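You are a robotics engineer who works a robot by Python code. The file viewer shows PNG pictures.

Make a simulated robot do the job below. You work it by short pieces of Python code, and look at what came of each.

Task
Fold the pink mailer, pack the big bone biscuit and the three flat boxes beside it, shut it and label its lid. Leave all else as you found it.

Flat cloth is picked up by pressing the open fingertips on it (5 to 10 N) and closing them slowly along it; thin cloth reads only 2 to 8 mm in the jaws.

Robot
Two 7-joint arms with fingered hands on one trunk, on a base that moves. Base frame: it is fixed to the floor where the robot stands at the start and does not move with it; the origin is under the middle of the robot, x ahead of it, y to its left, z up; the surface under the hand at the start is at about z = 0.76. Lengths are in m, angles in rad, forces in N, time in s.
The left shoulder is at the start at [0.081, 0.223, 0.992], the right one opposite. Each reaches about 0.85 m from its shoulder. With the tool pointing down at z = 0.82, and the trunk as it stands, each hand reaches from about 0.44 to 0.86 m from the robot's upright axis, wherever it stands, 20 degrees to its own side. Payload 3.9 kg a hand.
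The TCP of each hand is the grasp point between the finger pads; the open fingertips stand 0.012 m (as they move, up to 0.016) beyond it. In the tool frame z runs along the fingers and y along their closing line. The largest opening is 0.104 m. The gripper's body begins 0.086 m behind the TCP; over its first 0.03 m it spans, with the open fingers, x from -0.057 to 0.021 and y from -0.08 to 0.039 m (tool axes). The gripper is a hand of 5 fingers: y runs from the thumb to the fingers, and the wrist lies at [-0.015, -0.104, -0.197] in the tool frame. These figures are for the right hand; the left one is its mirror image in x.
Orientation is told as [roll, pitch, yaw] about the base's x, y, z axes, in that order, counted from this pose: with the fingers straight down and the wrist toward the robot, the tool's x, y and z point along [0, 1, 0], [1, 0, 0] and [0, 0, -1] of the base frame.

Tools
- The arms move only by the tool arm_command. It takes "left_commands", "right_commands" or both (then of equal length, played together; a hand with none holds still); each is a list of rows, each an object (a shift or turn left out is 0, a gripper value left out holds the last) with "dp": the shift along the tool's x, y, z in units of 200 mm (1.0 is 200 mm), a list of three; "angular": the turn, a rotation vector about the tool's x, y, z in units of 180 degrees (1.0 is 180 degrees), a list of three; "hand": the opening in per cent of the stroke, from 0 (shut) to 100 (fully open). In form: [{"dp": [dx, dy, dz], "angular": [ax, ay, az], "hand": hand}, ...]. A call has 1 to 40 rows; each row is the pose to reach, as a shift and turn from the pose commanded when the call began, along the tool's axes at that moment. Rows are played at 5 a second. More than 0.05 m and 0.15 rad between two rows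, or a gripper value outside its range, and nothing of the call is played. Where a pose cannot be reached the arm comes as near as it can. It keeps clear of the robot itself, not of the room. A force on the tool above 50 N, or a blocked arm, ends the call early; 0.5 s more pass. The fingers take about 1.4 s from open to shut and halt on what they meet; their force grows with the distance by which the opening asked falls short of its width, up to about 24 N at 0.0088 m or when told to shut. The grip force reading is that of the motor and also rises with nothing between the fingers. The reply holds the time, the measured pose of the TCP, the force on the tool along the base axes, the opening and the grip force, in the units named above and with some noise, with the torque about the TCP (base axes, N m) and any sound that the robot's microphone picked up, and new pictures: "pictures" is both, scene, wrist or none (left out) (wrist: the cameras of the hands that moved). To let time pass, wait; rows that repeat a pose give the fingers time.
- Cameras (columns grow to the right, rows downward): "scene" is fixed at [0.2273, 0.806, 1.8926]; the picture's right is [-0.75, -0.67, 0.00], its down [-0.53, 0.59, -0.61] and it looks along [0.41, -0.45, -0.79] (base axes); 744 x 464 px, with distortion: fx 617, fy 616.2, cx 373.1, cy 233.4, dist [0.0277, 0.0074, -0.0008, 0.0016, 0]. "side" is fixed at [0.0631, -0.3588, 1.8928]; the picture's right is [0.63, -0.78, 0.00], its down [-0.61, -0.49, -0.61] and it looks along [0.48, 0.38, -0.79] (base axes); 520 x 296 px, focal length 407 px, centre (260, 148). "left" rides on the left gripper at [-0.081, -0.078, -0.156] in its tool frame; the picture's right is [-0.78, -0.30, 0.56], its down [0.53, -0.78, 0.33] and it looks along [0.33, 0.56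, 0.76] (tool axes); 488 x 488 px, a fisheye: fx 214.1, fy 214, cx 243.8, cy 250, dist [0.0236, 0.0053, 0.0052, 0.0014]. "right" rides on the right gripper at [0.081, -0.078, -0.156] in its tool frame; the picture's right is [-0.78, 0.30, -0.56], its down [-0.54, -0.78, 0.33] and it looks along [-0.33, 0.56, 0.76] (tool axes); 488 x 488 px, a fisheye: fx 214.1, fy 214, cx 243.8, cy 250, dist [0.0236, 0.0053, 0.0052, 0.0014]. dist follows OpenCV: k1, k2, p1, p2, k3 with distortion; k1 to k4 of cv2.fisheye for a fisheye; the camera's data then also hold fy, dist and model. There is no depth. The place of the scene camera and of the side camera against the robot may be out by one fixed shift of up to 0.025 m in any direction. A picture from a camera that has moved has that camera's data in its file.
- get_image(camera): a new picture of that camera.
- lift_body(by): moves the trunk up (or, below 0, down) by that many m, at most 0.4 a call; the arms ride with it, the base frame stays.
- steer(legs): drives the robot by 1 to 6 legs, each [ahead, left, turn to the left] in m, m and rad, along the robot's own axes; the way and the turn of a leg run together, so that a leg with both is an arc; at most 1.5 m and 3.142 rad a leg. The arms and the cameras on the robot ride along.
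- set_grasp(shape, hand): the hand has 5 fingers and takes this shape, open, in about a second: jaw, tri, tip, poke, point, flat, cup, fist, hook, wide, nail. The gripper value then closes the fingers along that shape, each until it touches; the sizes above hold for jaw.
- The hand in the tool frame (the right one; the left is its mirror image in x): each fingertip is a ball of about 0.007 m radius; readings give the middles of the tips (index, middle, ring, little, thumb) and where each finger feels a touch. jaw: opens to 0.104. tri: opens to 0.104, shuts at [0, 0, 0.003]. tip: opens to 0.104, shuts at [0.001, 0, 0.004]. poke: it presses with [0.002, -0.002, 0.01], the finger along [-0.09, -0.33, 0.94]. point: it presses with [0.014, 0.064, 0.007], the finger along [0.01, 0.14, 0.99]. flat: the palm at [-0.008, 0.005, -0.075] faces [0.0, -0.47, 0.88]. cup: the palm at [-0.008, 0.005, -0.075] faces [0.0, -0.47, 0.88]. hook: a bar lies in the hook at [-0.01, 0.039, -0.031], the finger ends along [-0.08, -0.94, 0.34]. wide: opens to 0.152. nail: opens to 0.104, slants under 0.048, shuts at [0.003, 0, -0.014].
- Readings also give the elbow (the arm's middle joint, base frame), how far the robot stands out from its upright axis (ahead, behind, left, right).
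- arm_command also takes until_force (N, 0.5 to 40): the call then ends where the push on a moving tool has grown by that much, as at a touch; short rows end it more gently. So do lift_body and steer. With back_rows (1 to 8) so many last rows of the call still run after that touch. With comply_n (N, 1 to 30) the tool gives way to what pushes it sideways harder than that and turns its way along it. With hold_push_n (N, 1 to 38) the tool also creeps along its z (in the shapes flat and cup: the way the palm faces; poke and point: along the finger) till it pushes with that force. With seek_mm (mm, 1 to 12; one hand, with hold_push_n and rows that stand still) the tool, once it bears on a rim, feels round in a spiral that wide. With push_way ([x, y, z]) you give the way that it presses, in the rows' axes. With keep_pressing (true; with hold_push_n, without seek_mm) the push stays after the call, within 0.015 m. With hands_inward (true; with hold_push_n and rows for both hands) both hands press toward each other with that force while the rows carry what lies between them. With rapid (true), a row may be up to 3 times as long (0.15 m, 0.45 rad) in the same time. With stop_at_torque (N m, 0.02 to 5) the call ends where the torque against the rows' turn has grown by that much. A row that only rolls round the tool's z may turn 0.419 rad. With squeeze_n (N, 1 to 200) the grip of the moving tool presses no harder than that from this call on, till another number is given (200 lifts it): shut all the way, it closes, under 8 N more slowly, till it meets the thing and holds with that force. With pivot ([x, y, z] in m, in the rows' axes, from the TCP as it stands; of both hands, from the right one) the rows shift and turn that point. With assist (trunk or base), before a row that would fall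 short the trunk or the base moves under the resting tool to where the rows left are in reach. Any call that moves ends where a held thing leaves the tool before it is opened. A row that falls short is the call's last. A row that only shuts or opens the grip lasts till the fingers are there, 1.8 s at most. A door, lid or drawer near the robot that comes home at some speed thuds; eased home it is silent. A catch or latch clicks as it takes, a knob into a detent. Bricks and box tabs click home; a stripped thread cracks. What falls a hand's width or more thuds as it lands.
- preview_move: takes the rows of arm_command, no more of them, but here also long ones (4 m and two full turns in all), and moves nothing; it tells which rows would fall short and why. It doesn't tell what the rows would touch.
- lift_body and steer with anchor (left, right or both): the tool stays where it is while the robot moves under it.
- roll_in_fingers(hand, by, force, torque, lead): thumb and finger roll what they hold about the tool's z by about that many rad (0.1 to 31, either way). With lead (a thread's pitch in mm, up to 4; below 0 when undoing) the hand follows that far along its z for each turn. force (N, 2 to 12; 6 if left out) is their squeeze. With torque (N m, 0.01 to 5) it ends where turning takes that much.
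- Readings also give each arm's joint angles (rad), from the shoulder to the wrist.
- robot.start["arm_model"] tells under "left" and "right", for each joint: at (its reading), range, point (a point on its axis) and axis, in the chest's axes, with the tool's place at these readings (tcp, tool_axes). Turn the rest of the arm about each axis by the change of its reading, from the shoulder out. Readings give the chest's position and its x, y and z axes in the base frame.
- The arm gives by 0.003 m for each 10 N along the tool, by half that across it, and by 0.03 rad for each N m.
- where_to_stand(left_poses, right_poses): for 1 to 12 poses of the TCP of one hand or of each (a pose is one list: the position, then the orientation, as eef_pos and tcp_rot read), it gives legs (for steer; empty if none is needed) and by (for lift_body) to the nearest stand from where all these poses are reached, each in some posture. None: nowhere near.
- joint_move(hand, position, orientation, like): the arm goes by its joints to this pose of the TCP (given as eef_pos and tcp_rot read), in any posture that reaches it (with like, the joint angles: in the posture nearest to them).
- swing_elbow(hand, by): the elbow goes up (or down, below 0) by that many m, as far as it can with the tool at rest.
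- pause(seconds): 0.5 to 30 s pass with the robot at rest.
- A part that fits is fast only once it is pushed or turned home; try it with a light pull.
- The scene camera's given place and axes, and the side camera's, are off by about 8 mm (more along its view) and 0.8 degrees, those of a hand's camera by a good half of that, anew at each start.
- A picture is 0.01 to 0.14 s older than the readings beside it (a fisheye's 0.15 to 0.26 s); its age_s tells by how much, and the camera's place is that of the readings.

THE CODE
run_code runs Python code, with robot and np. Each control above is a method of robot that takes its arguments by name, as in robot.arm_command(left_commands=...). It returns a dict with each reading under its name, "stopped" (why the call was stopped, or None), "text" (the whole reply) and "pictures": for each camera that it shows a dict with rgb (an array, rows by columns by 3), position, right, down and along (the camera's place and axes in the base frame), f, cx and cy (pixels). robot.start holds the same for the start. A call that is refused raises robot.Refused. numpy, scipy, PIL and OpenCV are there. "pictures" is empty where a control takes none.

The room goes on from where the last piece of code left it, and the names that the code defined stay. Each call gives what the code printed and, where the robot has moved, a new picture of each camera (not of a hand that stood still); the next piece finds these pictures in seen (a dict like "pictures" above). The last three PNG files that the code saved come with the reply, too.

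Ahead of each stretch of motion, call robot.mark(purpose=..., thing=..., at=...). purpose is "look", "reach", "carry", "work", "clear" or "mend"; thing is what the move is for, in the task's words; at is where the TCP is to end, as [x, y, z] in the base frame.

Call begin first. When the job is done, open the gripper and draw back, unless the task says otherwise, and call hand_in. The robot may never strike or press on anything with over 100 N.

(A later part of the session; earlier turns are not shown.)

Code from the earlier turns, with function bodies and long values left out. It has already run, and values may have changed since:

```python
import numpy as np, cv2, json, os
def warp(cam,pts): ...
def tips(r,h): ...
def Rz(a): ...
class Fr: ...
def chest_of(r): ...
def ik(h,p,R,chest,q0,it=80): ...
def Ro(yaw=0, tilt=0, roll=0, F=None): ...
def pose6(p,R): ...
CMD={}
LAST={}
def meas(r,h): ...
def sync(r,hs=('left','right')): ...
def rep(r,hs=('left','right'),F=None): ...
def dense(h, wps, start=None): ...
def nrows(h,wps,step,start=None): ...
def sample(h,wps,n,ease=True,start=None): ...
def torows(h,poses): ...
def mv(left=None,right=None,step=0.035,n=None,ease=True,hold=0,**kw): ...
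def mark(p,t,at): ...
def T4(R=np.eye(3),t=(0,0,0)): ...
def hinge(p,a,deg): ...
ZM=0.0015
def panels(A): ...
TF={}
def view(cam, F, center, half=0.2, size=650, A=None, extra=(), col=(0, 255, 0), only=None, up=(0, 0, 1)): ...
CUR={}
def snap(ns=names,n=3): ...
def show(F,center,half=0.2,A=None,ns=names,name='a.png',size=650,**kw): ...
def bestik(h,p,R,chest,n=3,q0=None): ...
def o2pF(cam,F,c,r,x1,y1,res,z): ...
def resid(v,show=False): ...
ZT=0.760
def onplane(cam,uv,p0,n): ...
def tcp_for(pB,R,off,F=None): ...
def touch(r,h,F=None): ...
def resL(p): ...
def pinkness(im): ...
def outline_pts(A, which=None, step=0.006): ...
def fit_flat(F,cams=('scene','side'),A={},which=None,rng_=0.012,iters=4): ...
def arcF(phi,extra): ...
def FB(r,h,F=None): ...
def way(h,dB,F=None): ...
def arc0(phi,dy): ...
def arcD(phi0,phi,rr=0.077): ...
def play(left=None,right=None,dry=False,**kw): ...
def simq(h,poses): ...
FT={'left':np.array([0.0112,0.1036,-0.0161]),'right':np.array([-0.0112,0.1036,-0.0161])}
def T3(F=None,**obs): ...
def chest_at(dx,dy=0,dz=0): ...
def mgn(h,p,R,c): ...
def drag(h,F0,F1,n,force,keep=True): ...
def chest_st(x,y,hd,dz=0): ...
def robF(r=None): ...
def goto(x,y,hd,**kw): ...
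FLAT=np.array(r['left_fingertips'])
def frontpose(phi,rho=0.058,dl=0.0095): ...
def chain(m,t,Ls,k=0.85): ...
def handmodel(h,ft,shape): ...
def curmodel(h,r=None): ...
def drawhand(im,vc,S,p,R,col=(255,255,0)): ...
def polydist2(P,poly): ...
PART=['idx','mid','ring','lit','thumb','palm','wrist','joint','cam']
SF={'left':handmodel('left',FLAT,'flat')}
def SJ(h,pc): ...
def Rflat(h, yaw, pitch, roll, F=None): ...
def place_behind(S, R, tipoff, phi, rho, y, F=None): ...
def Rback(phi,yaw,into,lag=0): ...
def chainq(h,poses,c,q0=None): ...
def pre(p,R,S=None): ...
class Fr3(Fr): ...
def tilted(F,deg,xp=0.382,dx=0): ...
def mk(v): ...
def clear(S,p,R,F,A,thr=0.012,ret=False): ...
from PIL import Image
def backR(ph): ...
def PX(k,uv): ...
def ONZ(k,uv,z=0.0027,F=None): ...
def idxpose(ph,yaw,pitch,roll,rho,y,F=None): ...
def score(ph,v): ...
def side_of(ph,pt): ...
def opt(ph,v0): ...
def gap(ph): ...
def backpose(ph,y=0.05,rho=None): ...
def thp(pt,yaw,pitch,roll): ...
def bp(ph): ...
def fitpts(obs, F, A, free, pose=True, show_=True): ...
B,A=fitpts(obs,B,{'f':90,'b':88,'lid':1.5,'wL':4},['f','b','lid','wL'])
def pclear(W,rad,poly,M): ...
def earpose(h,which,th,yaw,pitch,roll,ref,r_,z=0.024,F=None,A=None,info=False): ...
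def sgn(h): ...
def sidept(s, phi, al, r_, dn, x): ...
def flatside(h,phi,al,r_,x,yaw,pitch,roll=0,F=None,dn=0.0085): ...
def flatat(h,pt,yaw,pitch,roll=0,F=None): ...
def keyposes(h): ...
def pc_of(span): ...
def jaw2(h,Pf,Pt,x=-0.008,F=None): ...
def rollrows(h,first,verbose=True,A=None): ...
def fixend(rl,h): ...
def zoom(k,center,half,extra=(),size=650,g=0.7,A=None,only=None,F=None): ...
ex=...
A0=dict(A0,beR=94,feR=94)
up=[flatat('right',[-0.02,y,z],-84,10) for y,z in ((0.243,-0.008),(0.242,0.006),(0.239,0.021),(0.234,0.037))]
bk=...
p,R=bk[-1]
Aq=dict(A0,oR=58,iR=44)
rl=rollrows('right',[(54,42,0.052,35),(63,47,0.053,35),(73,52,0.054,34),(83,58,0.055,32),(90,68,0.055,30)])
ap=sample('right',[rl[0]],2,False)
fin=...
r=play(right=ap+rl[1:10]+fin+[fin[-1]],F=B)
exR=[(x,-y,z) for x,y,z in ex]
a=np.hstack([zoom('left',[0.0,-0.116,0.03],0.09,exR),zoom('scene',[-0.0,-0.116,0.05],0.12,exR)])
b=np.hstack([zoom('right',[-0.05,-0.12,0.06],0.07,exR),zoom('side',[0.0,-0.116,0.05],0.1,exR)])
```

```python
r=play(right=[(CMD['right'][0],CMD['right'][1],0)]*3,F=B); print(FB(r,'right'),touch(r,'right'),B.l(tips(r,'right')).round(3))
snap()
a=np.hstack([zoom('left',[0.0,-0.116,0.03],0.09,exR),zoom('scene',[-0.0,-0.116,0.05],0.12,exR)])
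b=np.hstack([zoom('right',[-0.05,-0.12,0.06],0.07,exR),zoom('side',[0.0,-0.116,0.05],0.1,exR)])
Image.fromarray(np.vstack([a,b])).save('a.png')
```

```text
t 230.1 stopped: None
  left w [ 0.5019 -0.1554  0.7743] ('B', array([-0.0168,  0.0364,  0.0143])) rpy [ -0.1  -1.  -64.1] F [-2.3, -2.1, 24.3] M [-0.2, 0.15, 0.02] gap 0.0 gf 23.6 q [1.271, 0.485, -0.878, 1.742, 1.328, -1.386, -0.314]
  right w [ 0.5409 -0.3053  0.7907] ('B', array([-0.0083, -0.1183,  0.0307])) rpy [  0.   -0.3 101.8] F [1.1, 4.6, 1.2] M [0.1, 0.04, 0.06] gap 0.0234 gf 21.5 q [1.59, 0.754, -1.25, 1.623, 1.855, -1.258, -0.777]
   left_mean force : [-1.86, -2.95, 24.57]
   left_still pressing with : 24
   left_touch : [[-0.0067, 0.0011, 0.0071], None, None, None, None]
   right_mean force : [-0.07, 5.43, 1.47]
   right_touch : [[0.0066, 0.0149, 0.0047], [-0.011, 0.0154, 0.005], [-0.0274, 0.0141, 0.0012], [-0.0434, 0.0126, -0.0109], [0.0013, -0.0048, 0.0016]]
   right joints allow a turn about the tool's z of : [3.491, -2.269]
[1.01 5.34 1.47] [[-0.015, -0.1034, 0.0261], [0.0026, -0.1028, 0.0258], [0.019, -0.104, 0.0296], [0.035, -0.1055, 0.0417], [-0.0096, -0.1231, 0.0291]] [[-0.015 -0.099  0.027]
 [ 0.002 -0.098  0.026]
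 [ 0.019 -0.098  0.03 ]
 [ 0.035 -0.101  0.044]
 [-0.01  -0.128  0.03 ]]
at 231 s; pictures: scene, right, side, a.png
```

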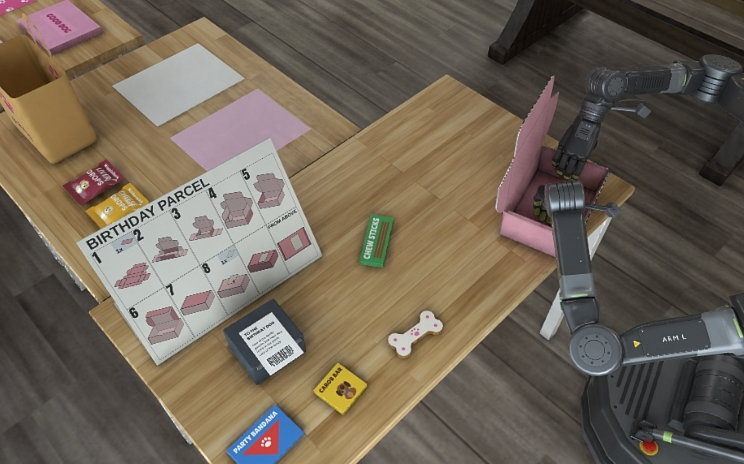

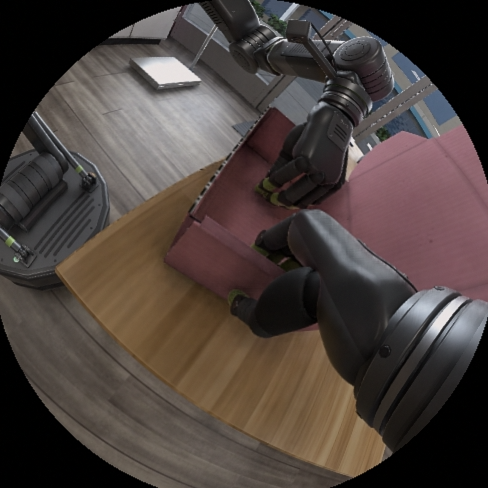

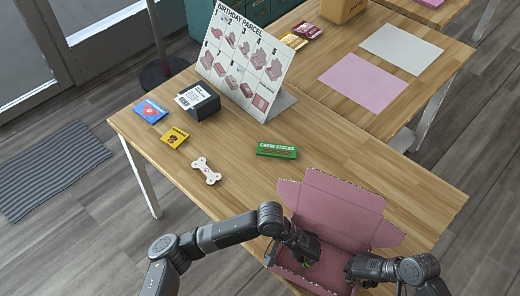

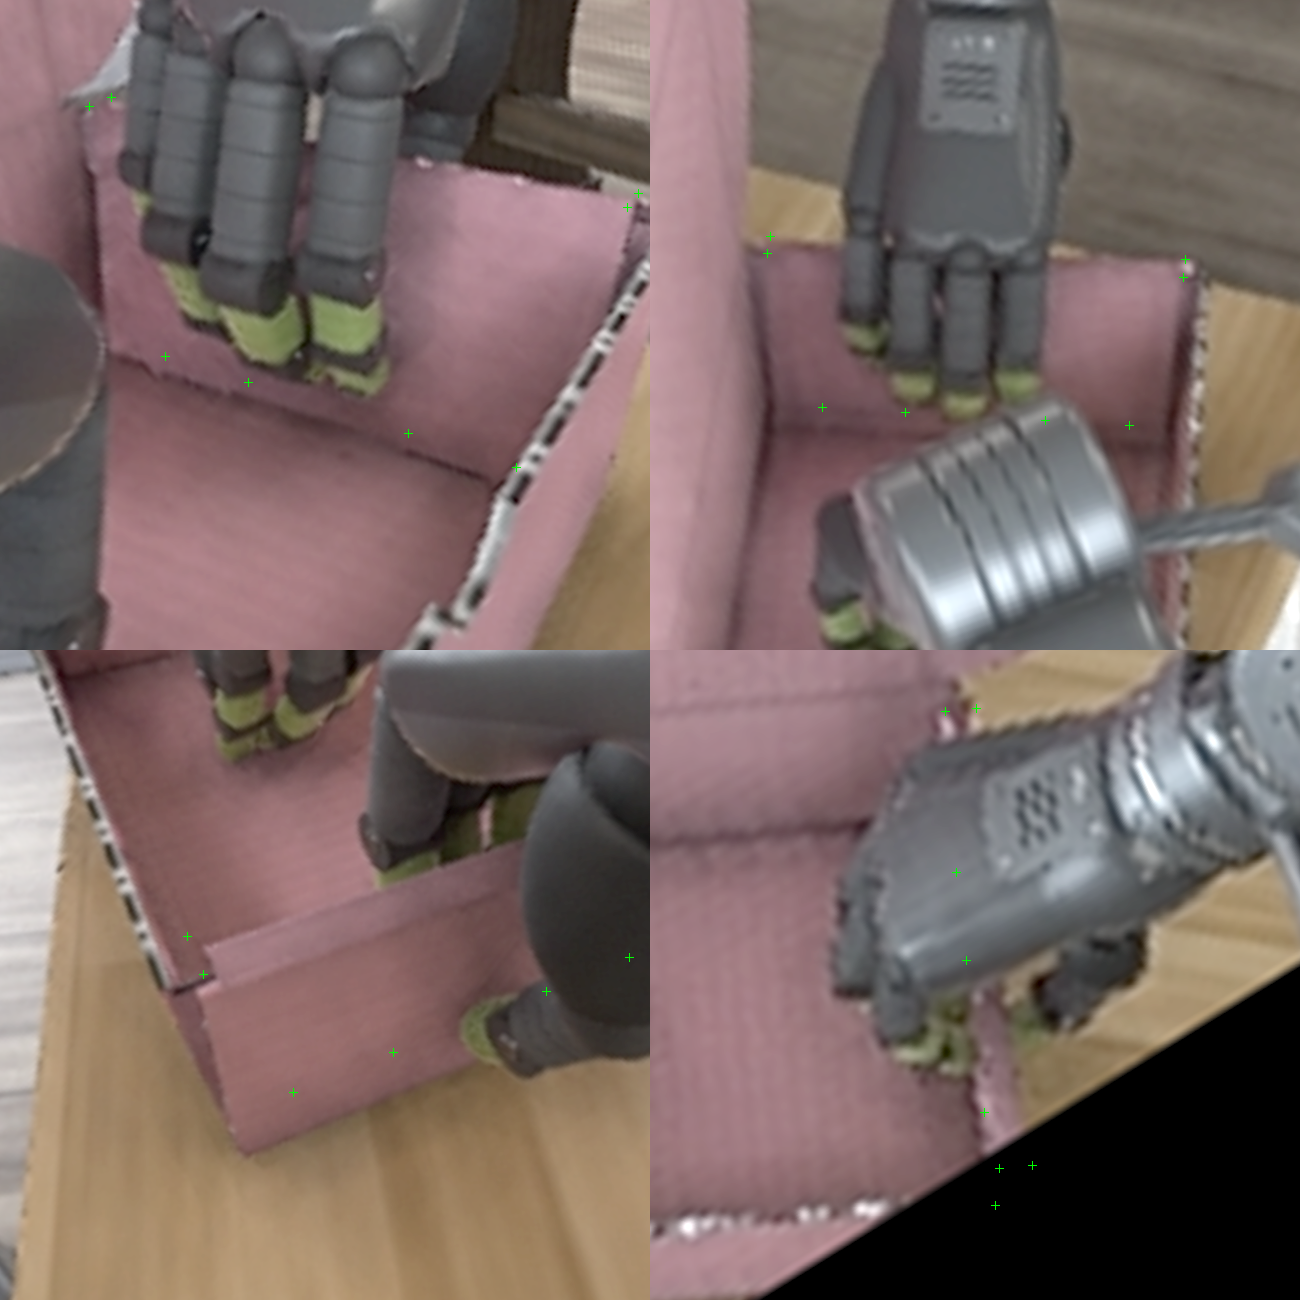

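```python
r=robot.get_image(camera='left'); print([k for k in r.keys()]); print(r['text'][:1200])
```

```text
['stopped', 'text', 'taken', 'pictures']
taken
at 231 s; pictures: none, as the robot has not moved
```

```python
p,R=CMD['right']
r=play(right=[(p+B.R@[0,-0.002,0],R,0),(p+B.R@[0,-0.004,0],R,0),(p+B.R@[0,-0.004,0],R,0),(p+B.R@[0,-0.004,0],R,0)],F=B); print(FB(r,'right'),touch(r,'right'),B.l(tips(r,'right')).round(3))
snap()
a=np.hstack([zoom('left',[0.0,-0.116,0.03],0.09,exR),zoom('scene',[-0.0,-0.116,0.05],0.12,exR)])
b=np.hstack([zoom('right',[-0.05,-0.12,0.06],0.07,exR),zoom('side',[0.0,-0.116,0.05],0.1,exR)])
Image.fromarray(np.vstack([a,b])).save('a.png')
```

```text
t 231.7 stopped: None
  left w [ 0.502  -0.1557  0.7742] ('B', array([-0.0168,  0.0361,  0.0142])) rpy [ -0.1  -1.  -64.1] F [-2.3, -2.8, 24.1] M [-0.17, 0.11, 0.05] gap 0.0 gf 24.3 q [1.271, 0.487, -0.878, 1.744, 1.328, -1.386, -0.314]
  right w [ 0.5421 -0.3098  0.7909] ('B', array([-0.0081, -0.1229,  0.0309])) rpy [  0.2  -0.3 101.8] F [-1.1, 0.7, 0.6] M [0.03, 0.0, 0.07] gap 0.0139 gf 24.2 q [1.588, 0.761, -1.248, 1.62, 1.859, -1.264, -0.787]
   left_mean force : [-2.21, -3.18, 23.71]
   left_still pressing with : 24
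   left_touch : [[-0.0051, 0.0023, 0.0069], None, None, None, None]
   right_mean force : [0.0, 1.4, 0.37]
   right_touch : [[0.0066, 0.0082, 0.0028], [-0.0114, 0.0093, 0.003], [-0.0275, 0.0093, -0.0008], [-0.0417, 0.0085, -0.0121], [-0.0001, 0.0004, 0.0001]]
   right joints allow a turn about the tool's z of : [3.491, -2.269]
[0.28 1.37 0.37] [[-0.0147, -0.1148, 0.0282], [0.0033, -0.1135, 0.0279], [0.0194, -0.1135, 0.0317], [0.0336, -0.1142, 0.0429], [-0.008, -0.1225, 0.0308]] [[-0.015 -0.11   0.027]
 [ 0.002 -0.109  0.028]
 [ 0.019 -0.107  0.032]
 [ 0.033 -0.108  0.043]
 [-0.008 -0.128  0.031]]
at 232 s; pictures: scene, right, side, a.png
```

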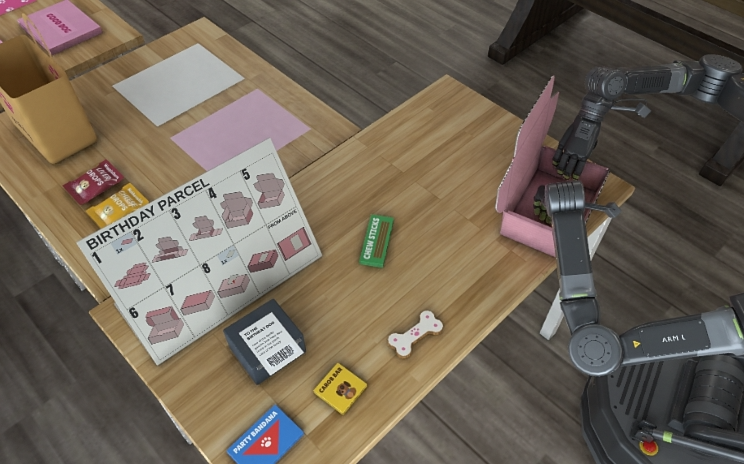

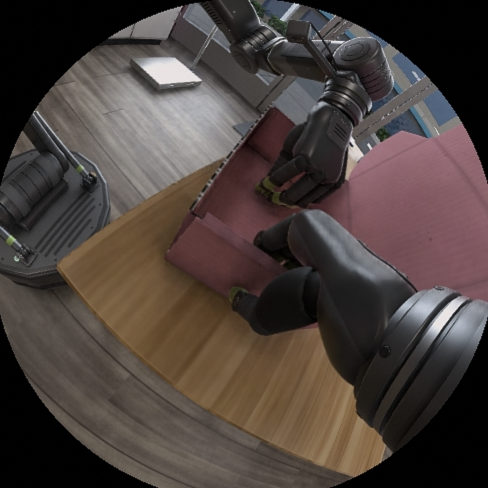

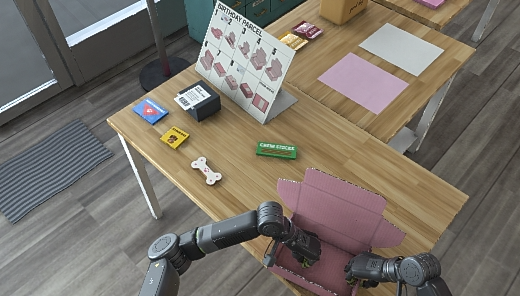

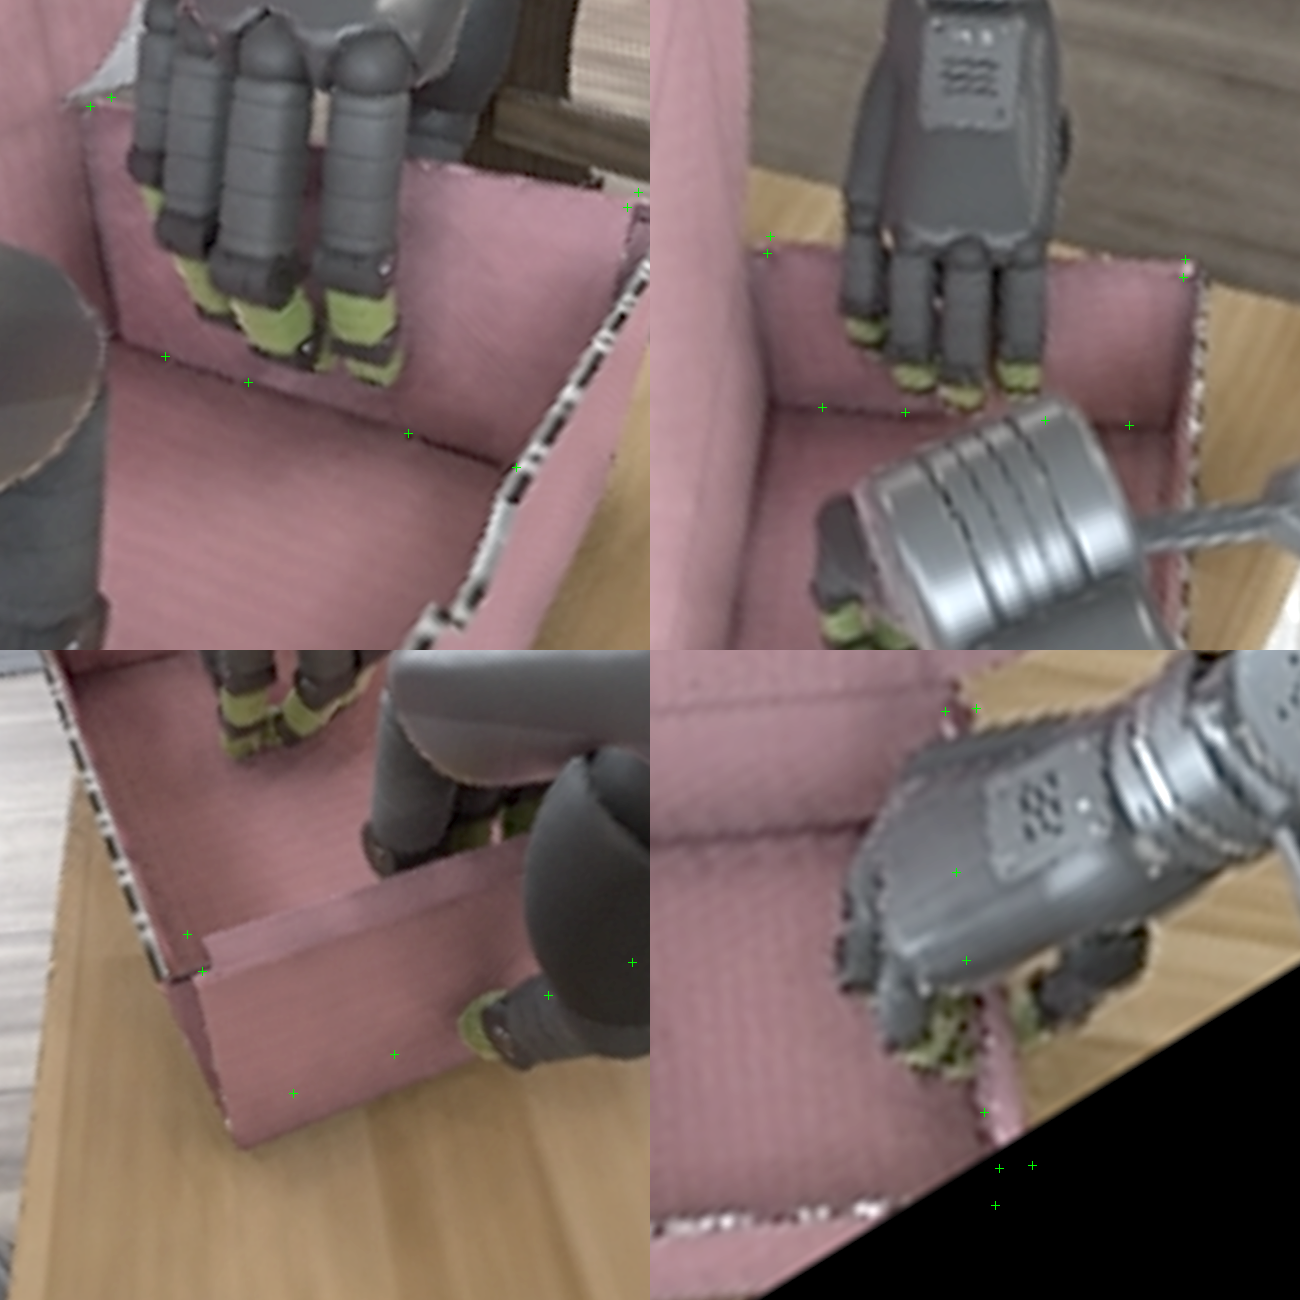

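```python
snap(('scene','side'),10)
W0=Fr(np.array([0,0,ZT]),0)
def top(k,cx,cy,half,z,size=430):
    u,v=np.meshgrid(np.arange(size),np.arange(size)); s=2*half/size
    P=np.stack([cx+half-v*s,cy+half-u*s,np.full(u.shape,ZT+z)],-1)
    im=np.ascontiguousarray(warp(CUR[k],P))
    for g in np.arange(-0.2,1.2,0.02):
        for (val,ax) in ((g,0),(g,1)):
            if ax==0 and abs(val-cx)<half: vv=int((cx+half-val)/s); cv2.line(im,(0,vv),(8,vv),(255,255,0),1); cv2.putText(im,'%.2f'%val,(9,vv+4),0,0.35,(0,0,255),1)
            if ax==1 and abs(val-cy)<half: uu=int((cy+half-val)/s); cv2.line(im,(uu,0),(uu,8),(255,255,0),1); cv2.putText(im,'%.2f'%val,(uu-14,20),0,0.35,(0,0,255),1)
    return im
G={'bone':(0.562,0.292),'chew':(0.785,0.17),'carob':(0.60,0.48),'band':(0.63,0.65)}
im=np.vstack([np.hstack([top(k,*G[n],0.1,0.014,400) for n in G]) for k in ('scene','side')])
Image.fromarray(im).save('a.png')
```

```text
at 232 s; pictures: a.png
```

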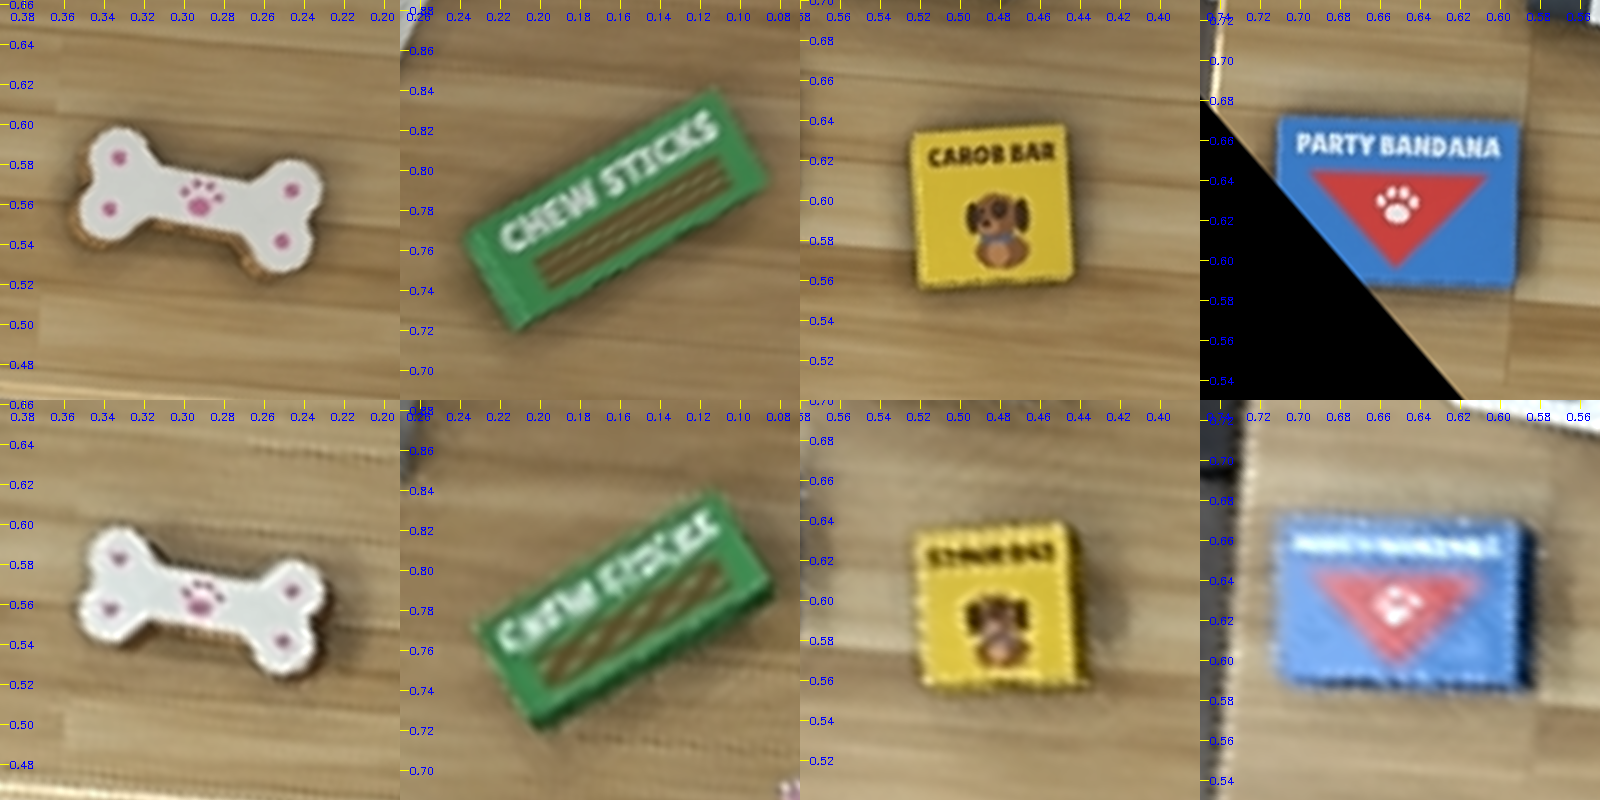

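```python
GO={'band':((0.629,0.6515),-1.2,(0.082,0.121,0.014)),'carob':((0.5975,0.4835),3,(0.076,0.077,0.014)),'chew':((0.784,0.1595),30,(0.051,0.136,0.017)),'bone':((0.562,0.2915),-10.7,(0.026,0.122,0.014))}
def pickpose(n,z=0.0135,tilt=0):
    (x,y),yw,_=GO[n]; R=Ro(yw,tilt,0); return np.array([x,y,ZT+z])-R@[0.006,0,0],R
PL={'band':((0.006,0.036),-90,0.0),'carob':((0.004,-0.05),0,0.0),'chew':((0.004,-0.005),0,0.014),'bone':((0.004,-0.005),0,0.031)}
def placepose(n,F,dz=0,tilt=0):
    (x,y),yw,z=PL[n]; R=Ro(yw,tilt,0,F); return F.w([x,y,z+0.003+0.0135+dz])-R@[0.006,0,0],R
for bxy,byaw in (((0.575,-0.15),8),):
    Bn=Fr(np.array([*bxy,ZT]),np.radians(byaw))
    Ls=[pickpose(n) for n in GO]+[placepose(n,Bn) for n in GO]+[placepose('carob',Bn,0.10)]+[earpose('left','b',t,y,20,0,ref,0.055,z=0.135,F=Bn) for t,y,ref in ((0,-90,0),(125,-65,1))]+[(Bn.w([0.10,0.03,0.28]),Ro(0,20,0,Bn)),(Bn.w([0.04,0.03,0.225]),Ro(0,85,0,Bn))]
    Rs=[(Bn.w([-0.045,-0.12,0.06]),Ro(90,15,0,Bn)),(Bn.w([-0.095,-0.03,0.07]),Ro(20,55,0,Bn))]
    for x,y,hd in [(0.04,0.03,0),(0.04,0.0,10),(0.08,0.03,0),(0.0,0.03,0),(0.04,0.1,-10),(0.04,-0.05,15),(0.08,-0.05,15),(0.08,0.1,0),(0.0,-0.15,8),(-0.05,-0.15,0)]:
        c_=chest_st(x,y,np.radians(hd)); print((x,y,hd),'L',' '.join(mgn('left',*q,c_) for q in Ls),'| R',' '.join(mgn('right',*q,c_) for q in Rs))
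```

```text
(0.04, 0.03, 0) L 0.89/0.93 0.77/0.94 0.55/0.94 0.39/0.92 0.48/0.91 X45 0.11/1.01 0.11/1.02 X50 0.73/0.88 0.47/0.88 0.20/1.13 0.18/0.81 | R 0.36/0.92 0.04/1.00
(0.04, 0.0, 10) L 0.55/0.94 0.85/0.91 0.30/0.96 0.56/0.90 0.32/0.93 X152 X19 X19 X151 0.67/0.89 0.61/0.88 0.05/1.13 0.10/0.83 | R 0.44/0.92 X48
(0.08, 0.03, 0) L 0.96/0.95 0.63/0.97 0.48/0.95 0.25/0.93 0.52/0.91 X25 0.12/1.03 0.12/1.04 X26 0.77/0.87 0.33/0.88 0.24/1.16 0.16/0.79 | R 0.39/0.91 X37
(0.0, 0.03, 0) L 0.70/0.93 0.88/0.93 0.41/0.96 0.54/0.91 0.42/0.92 X89 0.09/0.99 0.09/1.01 X98 0.69/0.89 0.63/0.88 0.14/1.11 0.19/0.83 | R 0.32/0.93 0.14/0.86
(0.04, 0.1, -10) L 0.94/1.00 0.53/1.00 0.46/0.95 0.23/0.93 0.53/0.91 X58 0.12/1.01 0.12/1.02 X68 0.82/0.88 0.42/0.88 0.21/1.13 0.16/0.82 | R 0.22/0.95 0.25/0.86
(0.04, -0.05, 15) L X39 0.86/0.91 0.17/0.97 0.69/0.90 0.33/0.93 X106 0.03/1.00 0.03/1.02 X104 0.59/0.90 0.66/0.88 0.10/1.13 0.16/0.82 | R 0.59/0.94 X113
(0.08, -0.05, 15) L X4 0.86/0.91 0.42/0.95 0.54/0.90 0.39/0.92 X74 0.05/1.01 0.05/1.03 X69 0.63/0.89 0.50/0.87 0.17/1.15 0.16/0.80 | R 0.38/1.00 X162
(0.08, 0.1, 0) L 1.02/0.96 0.48/0.95 0.46/0.96 0.22/0.92 0.33/0.93 X225 X96 X95 X223 0.81/0.87 0.44/0.89 X11 X22 | R 0.28/0.94 0.10/0.87
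(0.0, -0.15, 8) L X142 0.74/0.93 X6 0.87/0.91 0.66/0.91 0.32/0.98 0.46/0.99 0.46/1.01 0.32/1.06 0.43/0.93 0.72/0.88 0.49/1.10 0.53/0.80 | R 0.58/0.89 X10
(-0.05, -0.15, 0) L X177 0.50/0.94 X29 0.90/0.92 0.70/0.91 0.47/0.96 0.51/0.98 0.51/0.99 0.46/1.05 0.37/0.95 0.80/0.89 0.52/1.08 0.66/0.81 | R 0.49/0.91 0.23/0.76
at 232 s; pictures: none, as the robot has not moved
```

```python
A0={'f':84,'b':84,'lid':0.5,'beL':90,'feL':90,'oL':90,'iL':180,'beR':90,'feR':90,'oR':90,'iR':180}
def wingpose(h,th,yaw,pitch,ref,r_,s_=0.066,F=None,A=None,flex=1.0,info=False):
    F=F or B; s=sgn(h); nm='w'+('L' if s>0 else 'R'); An=dict(A or A0); cs=np.cos(np.radians(th))*flex*min(1,max(0,th/20))
    An['b']=An['b']+max(0,cs)*(90-An['b']); An['lid']=An.get('lid',0)+6*cs; An[nm]=th
    P=panels(An); M=TF[nm].copy(); S=SF[h]; R=Rflat(h,s*yaw,pitch,0,F); off=FLAT[ref]*[s,1,1]
    c0=(M@[0.157+s_,s*(0.111+r_),ZM,1])[:3]; n=-M[:3,2]; W0_=F.l((S[:,:3]-off)@R.T+F.o); dl=0.06
    for it in range(30):
        d,i,wl=pclear(W0_+c0+dl*n,S[:,3],P[nm],M)
        if d<0.0003 or dl<0.0085: break
        dl-=d
    p=tcp_for(c0+dl*n,R,off,F)
    if info:
        o=clear(S,p,R,F,An,ret=True); k=min((k for k in o if k!=nm),key=lambda k:o[k][0])
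        return p,R,'%s r%.3f s%.3f dl%.3f | %s:%s%+.0f'%(PART[int(S[i,4])],abs(wl[1])-0.111,wl[0]-0.157,dl,k,o[k][1],o[k][0]*1000)
    return p,R
cc=chest_of(LAST['r'])
WS=[(-15,-90,0,0.054),(0,-90,0,0.054),(12,-90,0,0.054),(24,-89,0,0.054),(40,-87,0,0.055),(56,-83,0,0.057),(72,-79,0,0.064),(88,-75,1,0.049),(103,-71,1,0.051),(116,-67,1,0.052),(128,-64,1,0.053)]
rowsW=[]
for t,y,ref,rr_ in WS:
    p,R,tx=wingpose('right',t,y,22,ref,rr_,info=True); rowsW.append((p,R)); print(t,tx,mgn('right',p,R,cc),B.l(p+R@FT['right']).round(3))
print(B.l(rowsW[0][0]),clear(SJ('right',26),*rowsW[0],B,A0,0.04),'|',clear(SJ('right',100),*rowsW[0],B,A0,0.04))
```

```text
-15 idx r0.070 s0.073 dl0.013 | lid:idx+47 0.16/1.00 [ 0.144 -0.15   0.14 ]
0 idx r0.054 s0.066 dl0.009 | lid:idx+46 0.29/0.97 [ 0.126 -0.155  0.142]
12 idx r0.054 s0.066 dl0.009 | lid:mid+40 0.35/0.95 [ 0.101 -0.156  0.143]
24 idx r0.054 s0.066 dl0.009 | lid:mid+35 0.39/0.94 [ 0.083 -0.154  0.142]
40 idx r0.055 s0.066 dl0.009 | lid:mid+30 0.44/0.93 [ 0.072 -0.15   0.142]
56 idx r0.057 s0.066 dl0.009 | lid:mid+28 0.52/0.91 [ 0.063 -0.143  0.143]
72 idx r0.064 s0.066 dl0.009 | lid:ring+29 0.59/0.91 [ 0.053 -0.134  0.145]
88 mid r0.049 s0.066 dl0.009 | lid:ring+29 0.67/0.90 [ 0.044 -0.122  0.15 ]
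103 mid r0.051 s0.066 dl0.009 | lid:ring+27 0.74/0.90 [ 0.043 -0.108  0.151]
116 mid r0.052 s0.066 dl0.009 | lid:ring+25 0.72/0.90 [ 0.046 -0.096  0.152]
128 mid r0.053 s0.066 dl0.009 | lid:ring+22 0.67/0.90 [ 0.051 -0.085  0.152]
[ 0.1323 -0.2461  0.0926]  | wR:idx+34
at 232 s; pictures: none, as the robot has not moved
```

```python
sync(LAST['r'],('right',)); p,R=CMD['right']
pS,RS=wingpose('right',-11,-87,22,0,0.054)
rr=[(p+B.R@[0,0.002,0],R,30)]+sample('right',[(p+B.R@[0,0.003,0.072],R,30),(B.w([0.0,-0.19,0.112]),Ro(89,6,0,B),30),(B.w([0.05,-0.252,0.102]),Ro(88,13,0,B),30),(pS,RS,30)],13)
for b in rr: print(B.l(b[0]).round(3),clear(SJ('right',30),b[0],b[1],B,A0,0.015))
print(mgn('right',pS,RS,cc))
mark('reach','pink mailer right lid wing',pS)
r=play(right=rr,F=B)
r=robot.set_grasp(shape='flat',hand='right'); LAST['r']=r; print(B.l(tips(r,'right')).round(3),r['right_contact_force'])
snap()
show(B,[0.03,-0.09,0.08],{'scene':0.2,'side':0.2,'left':0.15,'right':0.15},A=A0)
```

```text
[-0.008 -0.121  0.031] feR:idx+13 beR:lit+13 oR:thumb+12 iR:idx+9
[-0.008 -0.121  0.052] feR:idx+12 beR:lit+12 oR:thumb+12 iR:idx+9
[-0.008 -0.12   0.082] oR:thumb+11 iR:idx+10
[-0.008 -0.12   0.101] 
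[-0.008 -0.128  0.107] 
[-0.006 -0.157  0.11 ] 
[-0.001 -0.187  0.112] 
[ 0.009 -0.21   0.111] 
[ 0.024 -0.234  0.107] 
[ 0.043 -0.25   0.103] 
[ 0.065 -0.255  0.1  ] 
[ 0.089 -0.256  0.097] 
[ 0.111 -0.253  0.094] 
[ 0.124 -0.248  0.093] 
0.32/0.97
t 235.0 stopped: None
  left w [ 0.5021 -0.1558  0.7741] ('B', array([-0.0167,  0.0359,  0.0141])) rpy [  0.2  -0.7 -64.2] F [-1.6, -0.6, 24.2] M [-0.12, 0.14, 0.02] gap 0.0 gf 23.8 q [1.269, 0.487, -0.88, 1.744, 1.326, -1.384, -0.314]
  right w [ 0.6972 -0.4084  0.853 ] ('B', array([ 0.1244, -0.2504,  0.093 ])) rpy [ -0.1 -15.7  98.6] F [0.7, -0.6, 0.2] M [0.0, 0.01, 0.02] gap 0.0315 gf 0.2 q [1.716, 0.555, -1.063, 0.588, 2.065, -1.649, -1.421]
   left_still pressing with : 24
   left_touch : [[-0.0066, 0.0015, 0.006], None, None, None, None]
   right joints allow a turn about the tool's z of : [3.665, 0.0]
[[ 0.117 -0.167  0.138]
 [ 0.14  -0.157  0.137]
 [ 0.161 -0.167  0.135]
 [ 0.182 -0.194  0.143]
 [ 0.079 -0.211  0.15 ]] [-1.1, -0.2, 0.3]
at 236 s; pictures: scene, right, side, a.png
```

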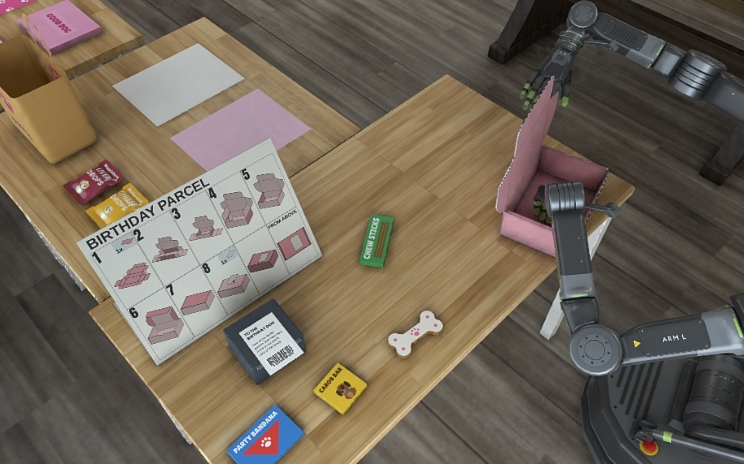

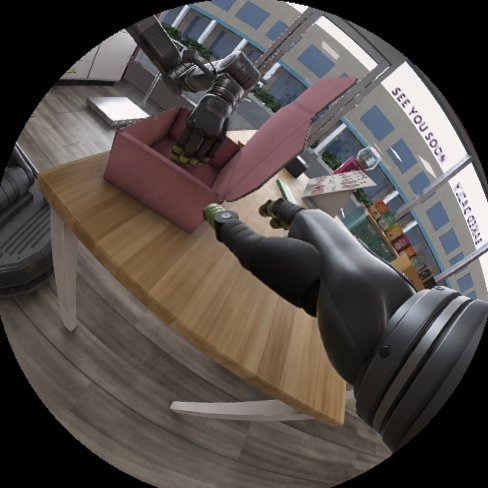

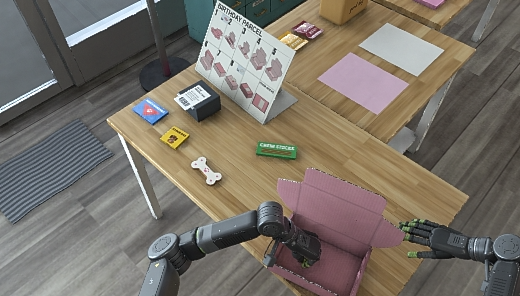

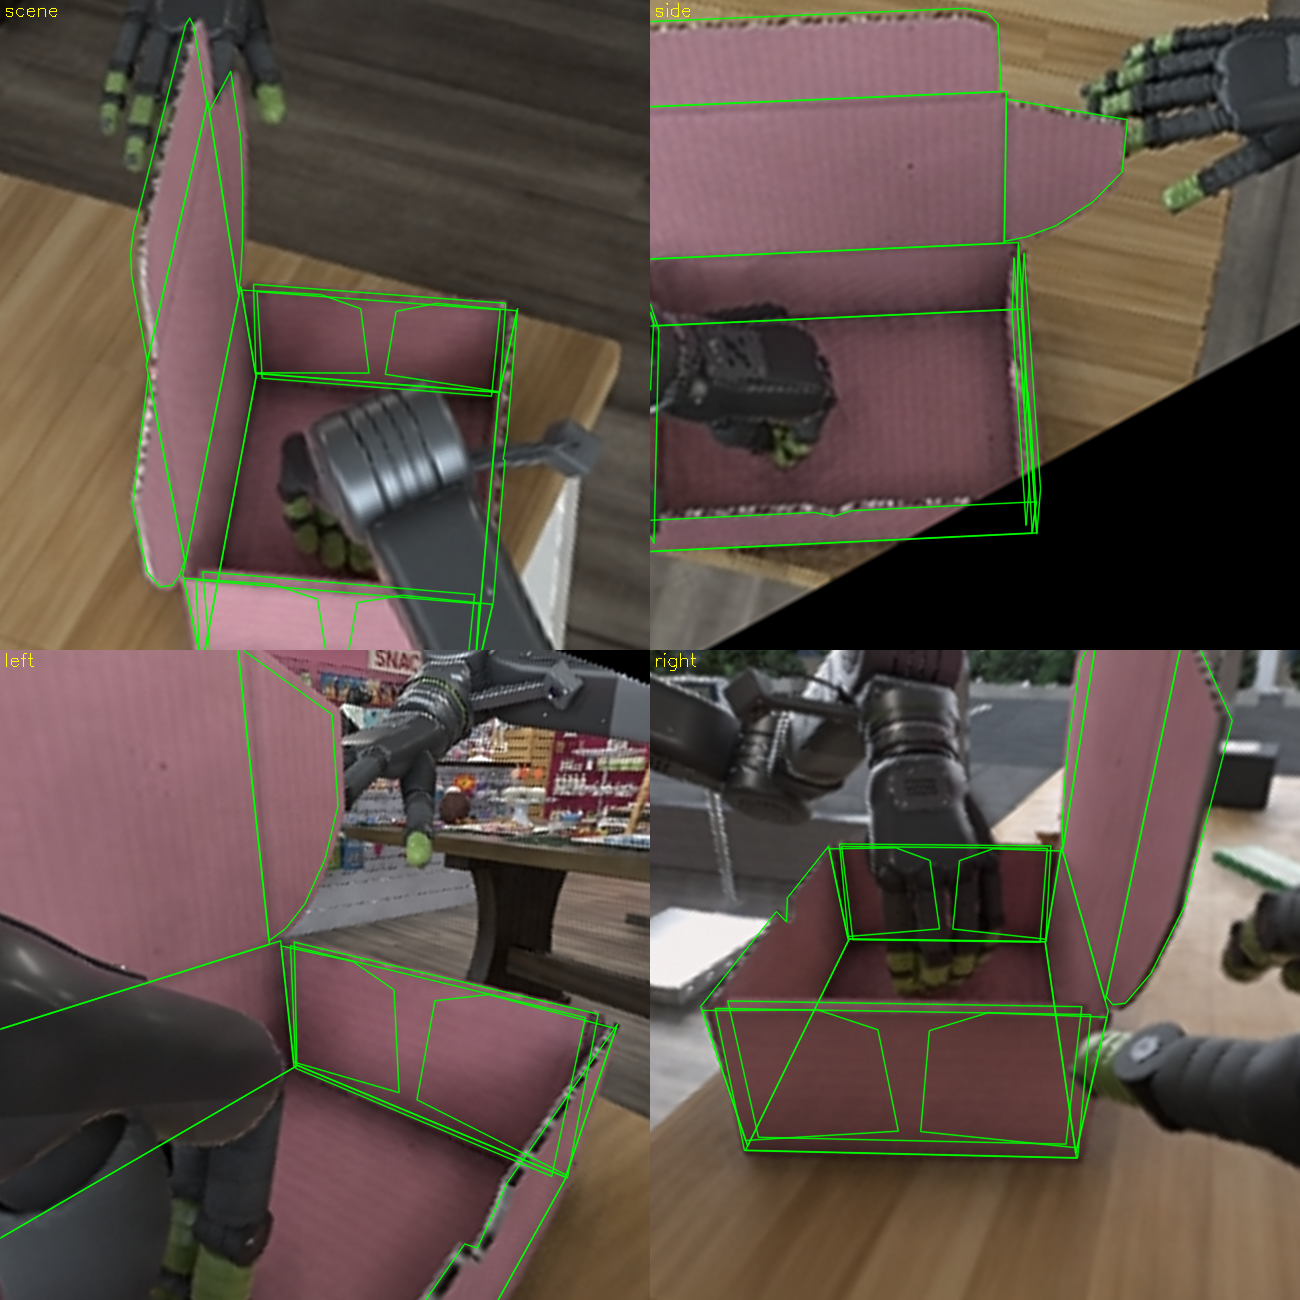

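```python
mark('work','pink mailer right lid wing',rowsW[-1][0])
r=play(right=rowsW[1:],F=B,quiet=True); print(r['stopped'],FB(r,'right'),touch(r,'right'))
snap()
show(B,[0.05,-0.07,0.13],{'scene':0.2,'side':0.2,'left':0.15,'right':0.15},A=dict(A0,wR=128,lid=-3),only=['lid','wR','wL','t','b','f'])
```

```text
None [-0.2 -2.   0.5] [None, [0.0544, -0.0834, 0.1533], None, None, None]
at 238 s; pictures: scene, right, side, a.png
```

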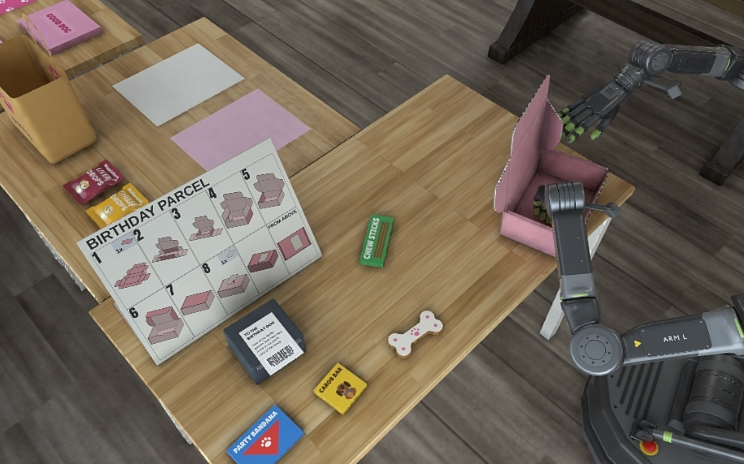

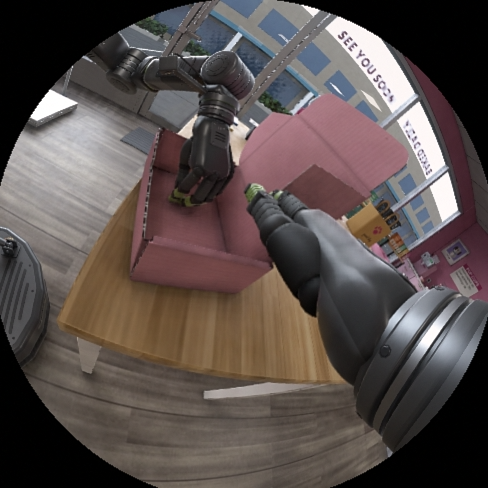

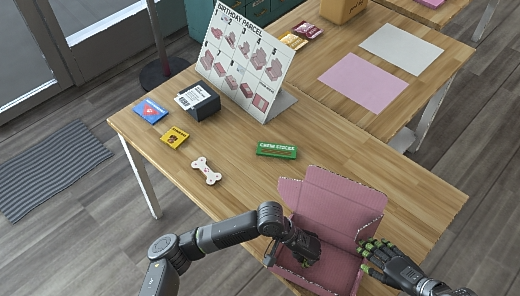

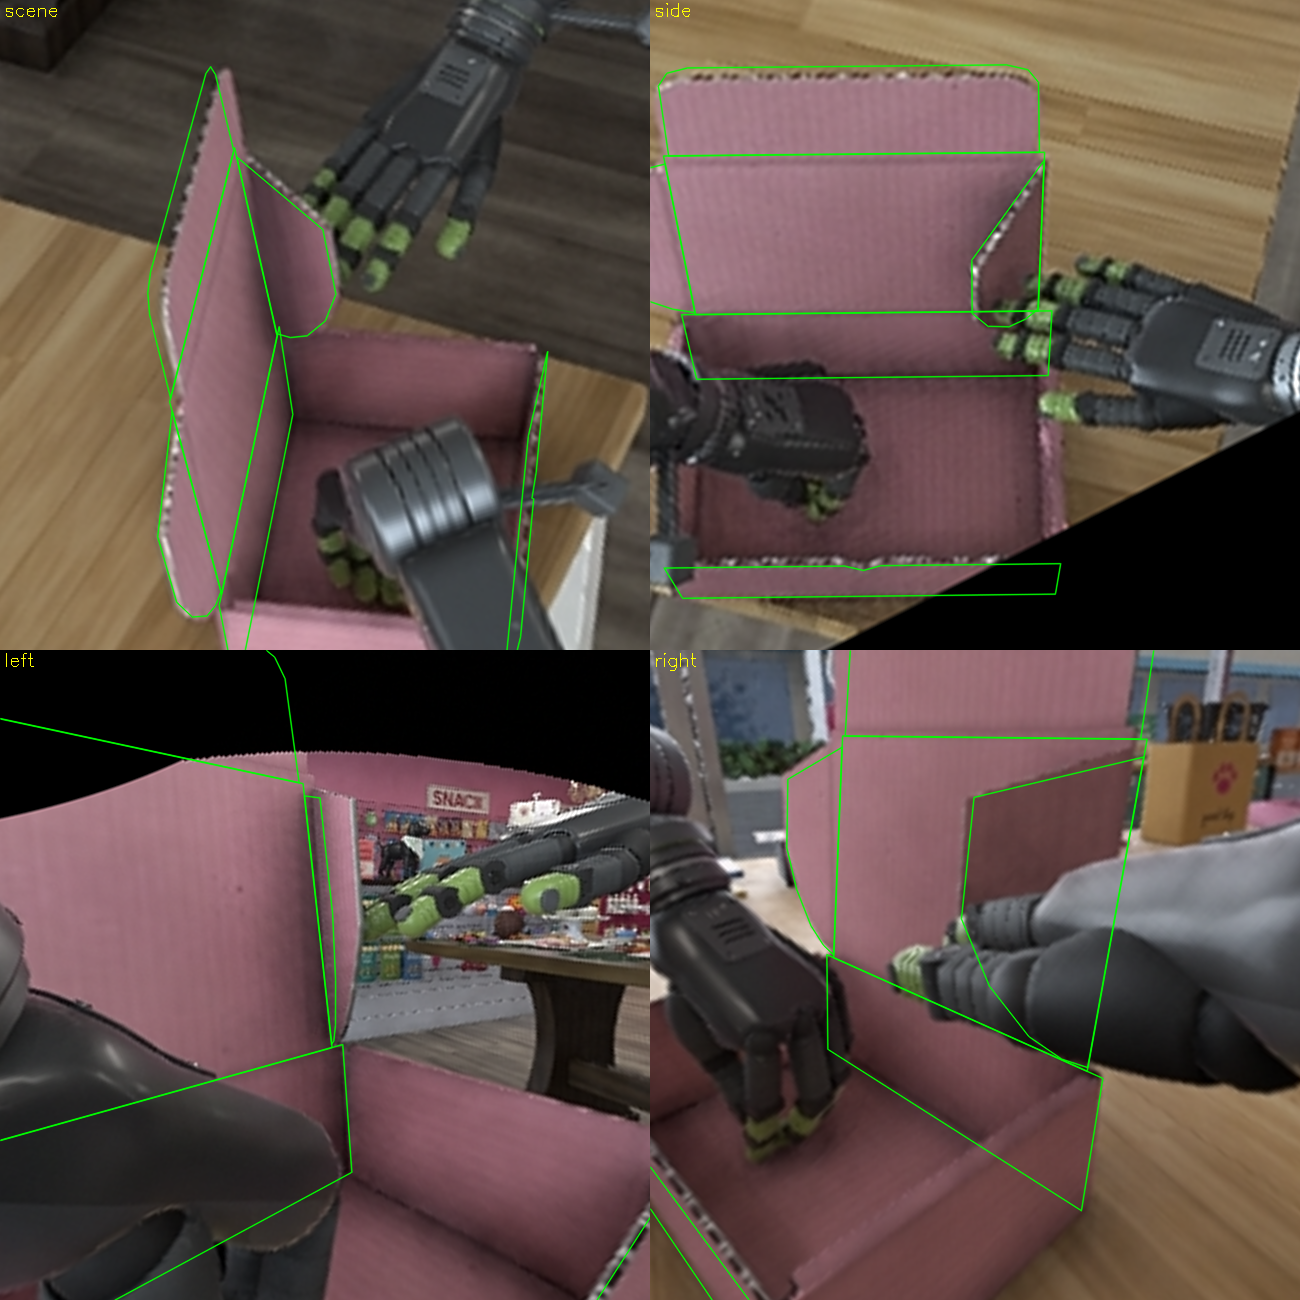

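```python
rows=[wingpose('right',132,-63,22,1,0.053)]*2+[rowsW[-2],rowsW[-3],rowsW[-4],flatat('right',[0.04,0.140,0.15],-76,22),flatat('right',[0.035,0.155,0.15],-76,22)]
mark('clear','pink mailer right lid wing',rows[-1][0])
r=play(right=rows,F=B,quiet=True); print(r['stopped'],FB(r,'right'),touch(r,'right'))
snap()
show(B,[0.05,-0.10,0.15],{'scene':0.13,'side':0.13,'left':0.11,'right':0.11},A=dict(A0,wR=88),only=['lid','wR','wL','t','b','f'])
```

```text
None [ 0.1  -0.02  0.9 ] None
at 240 s; pictures: scene, right, side, a.png
```

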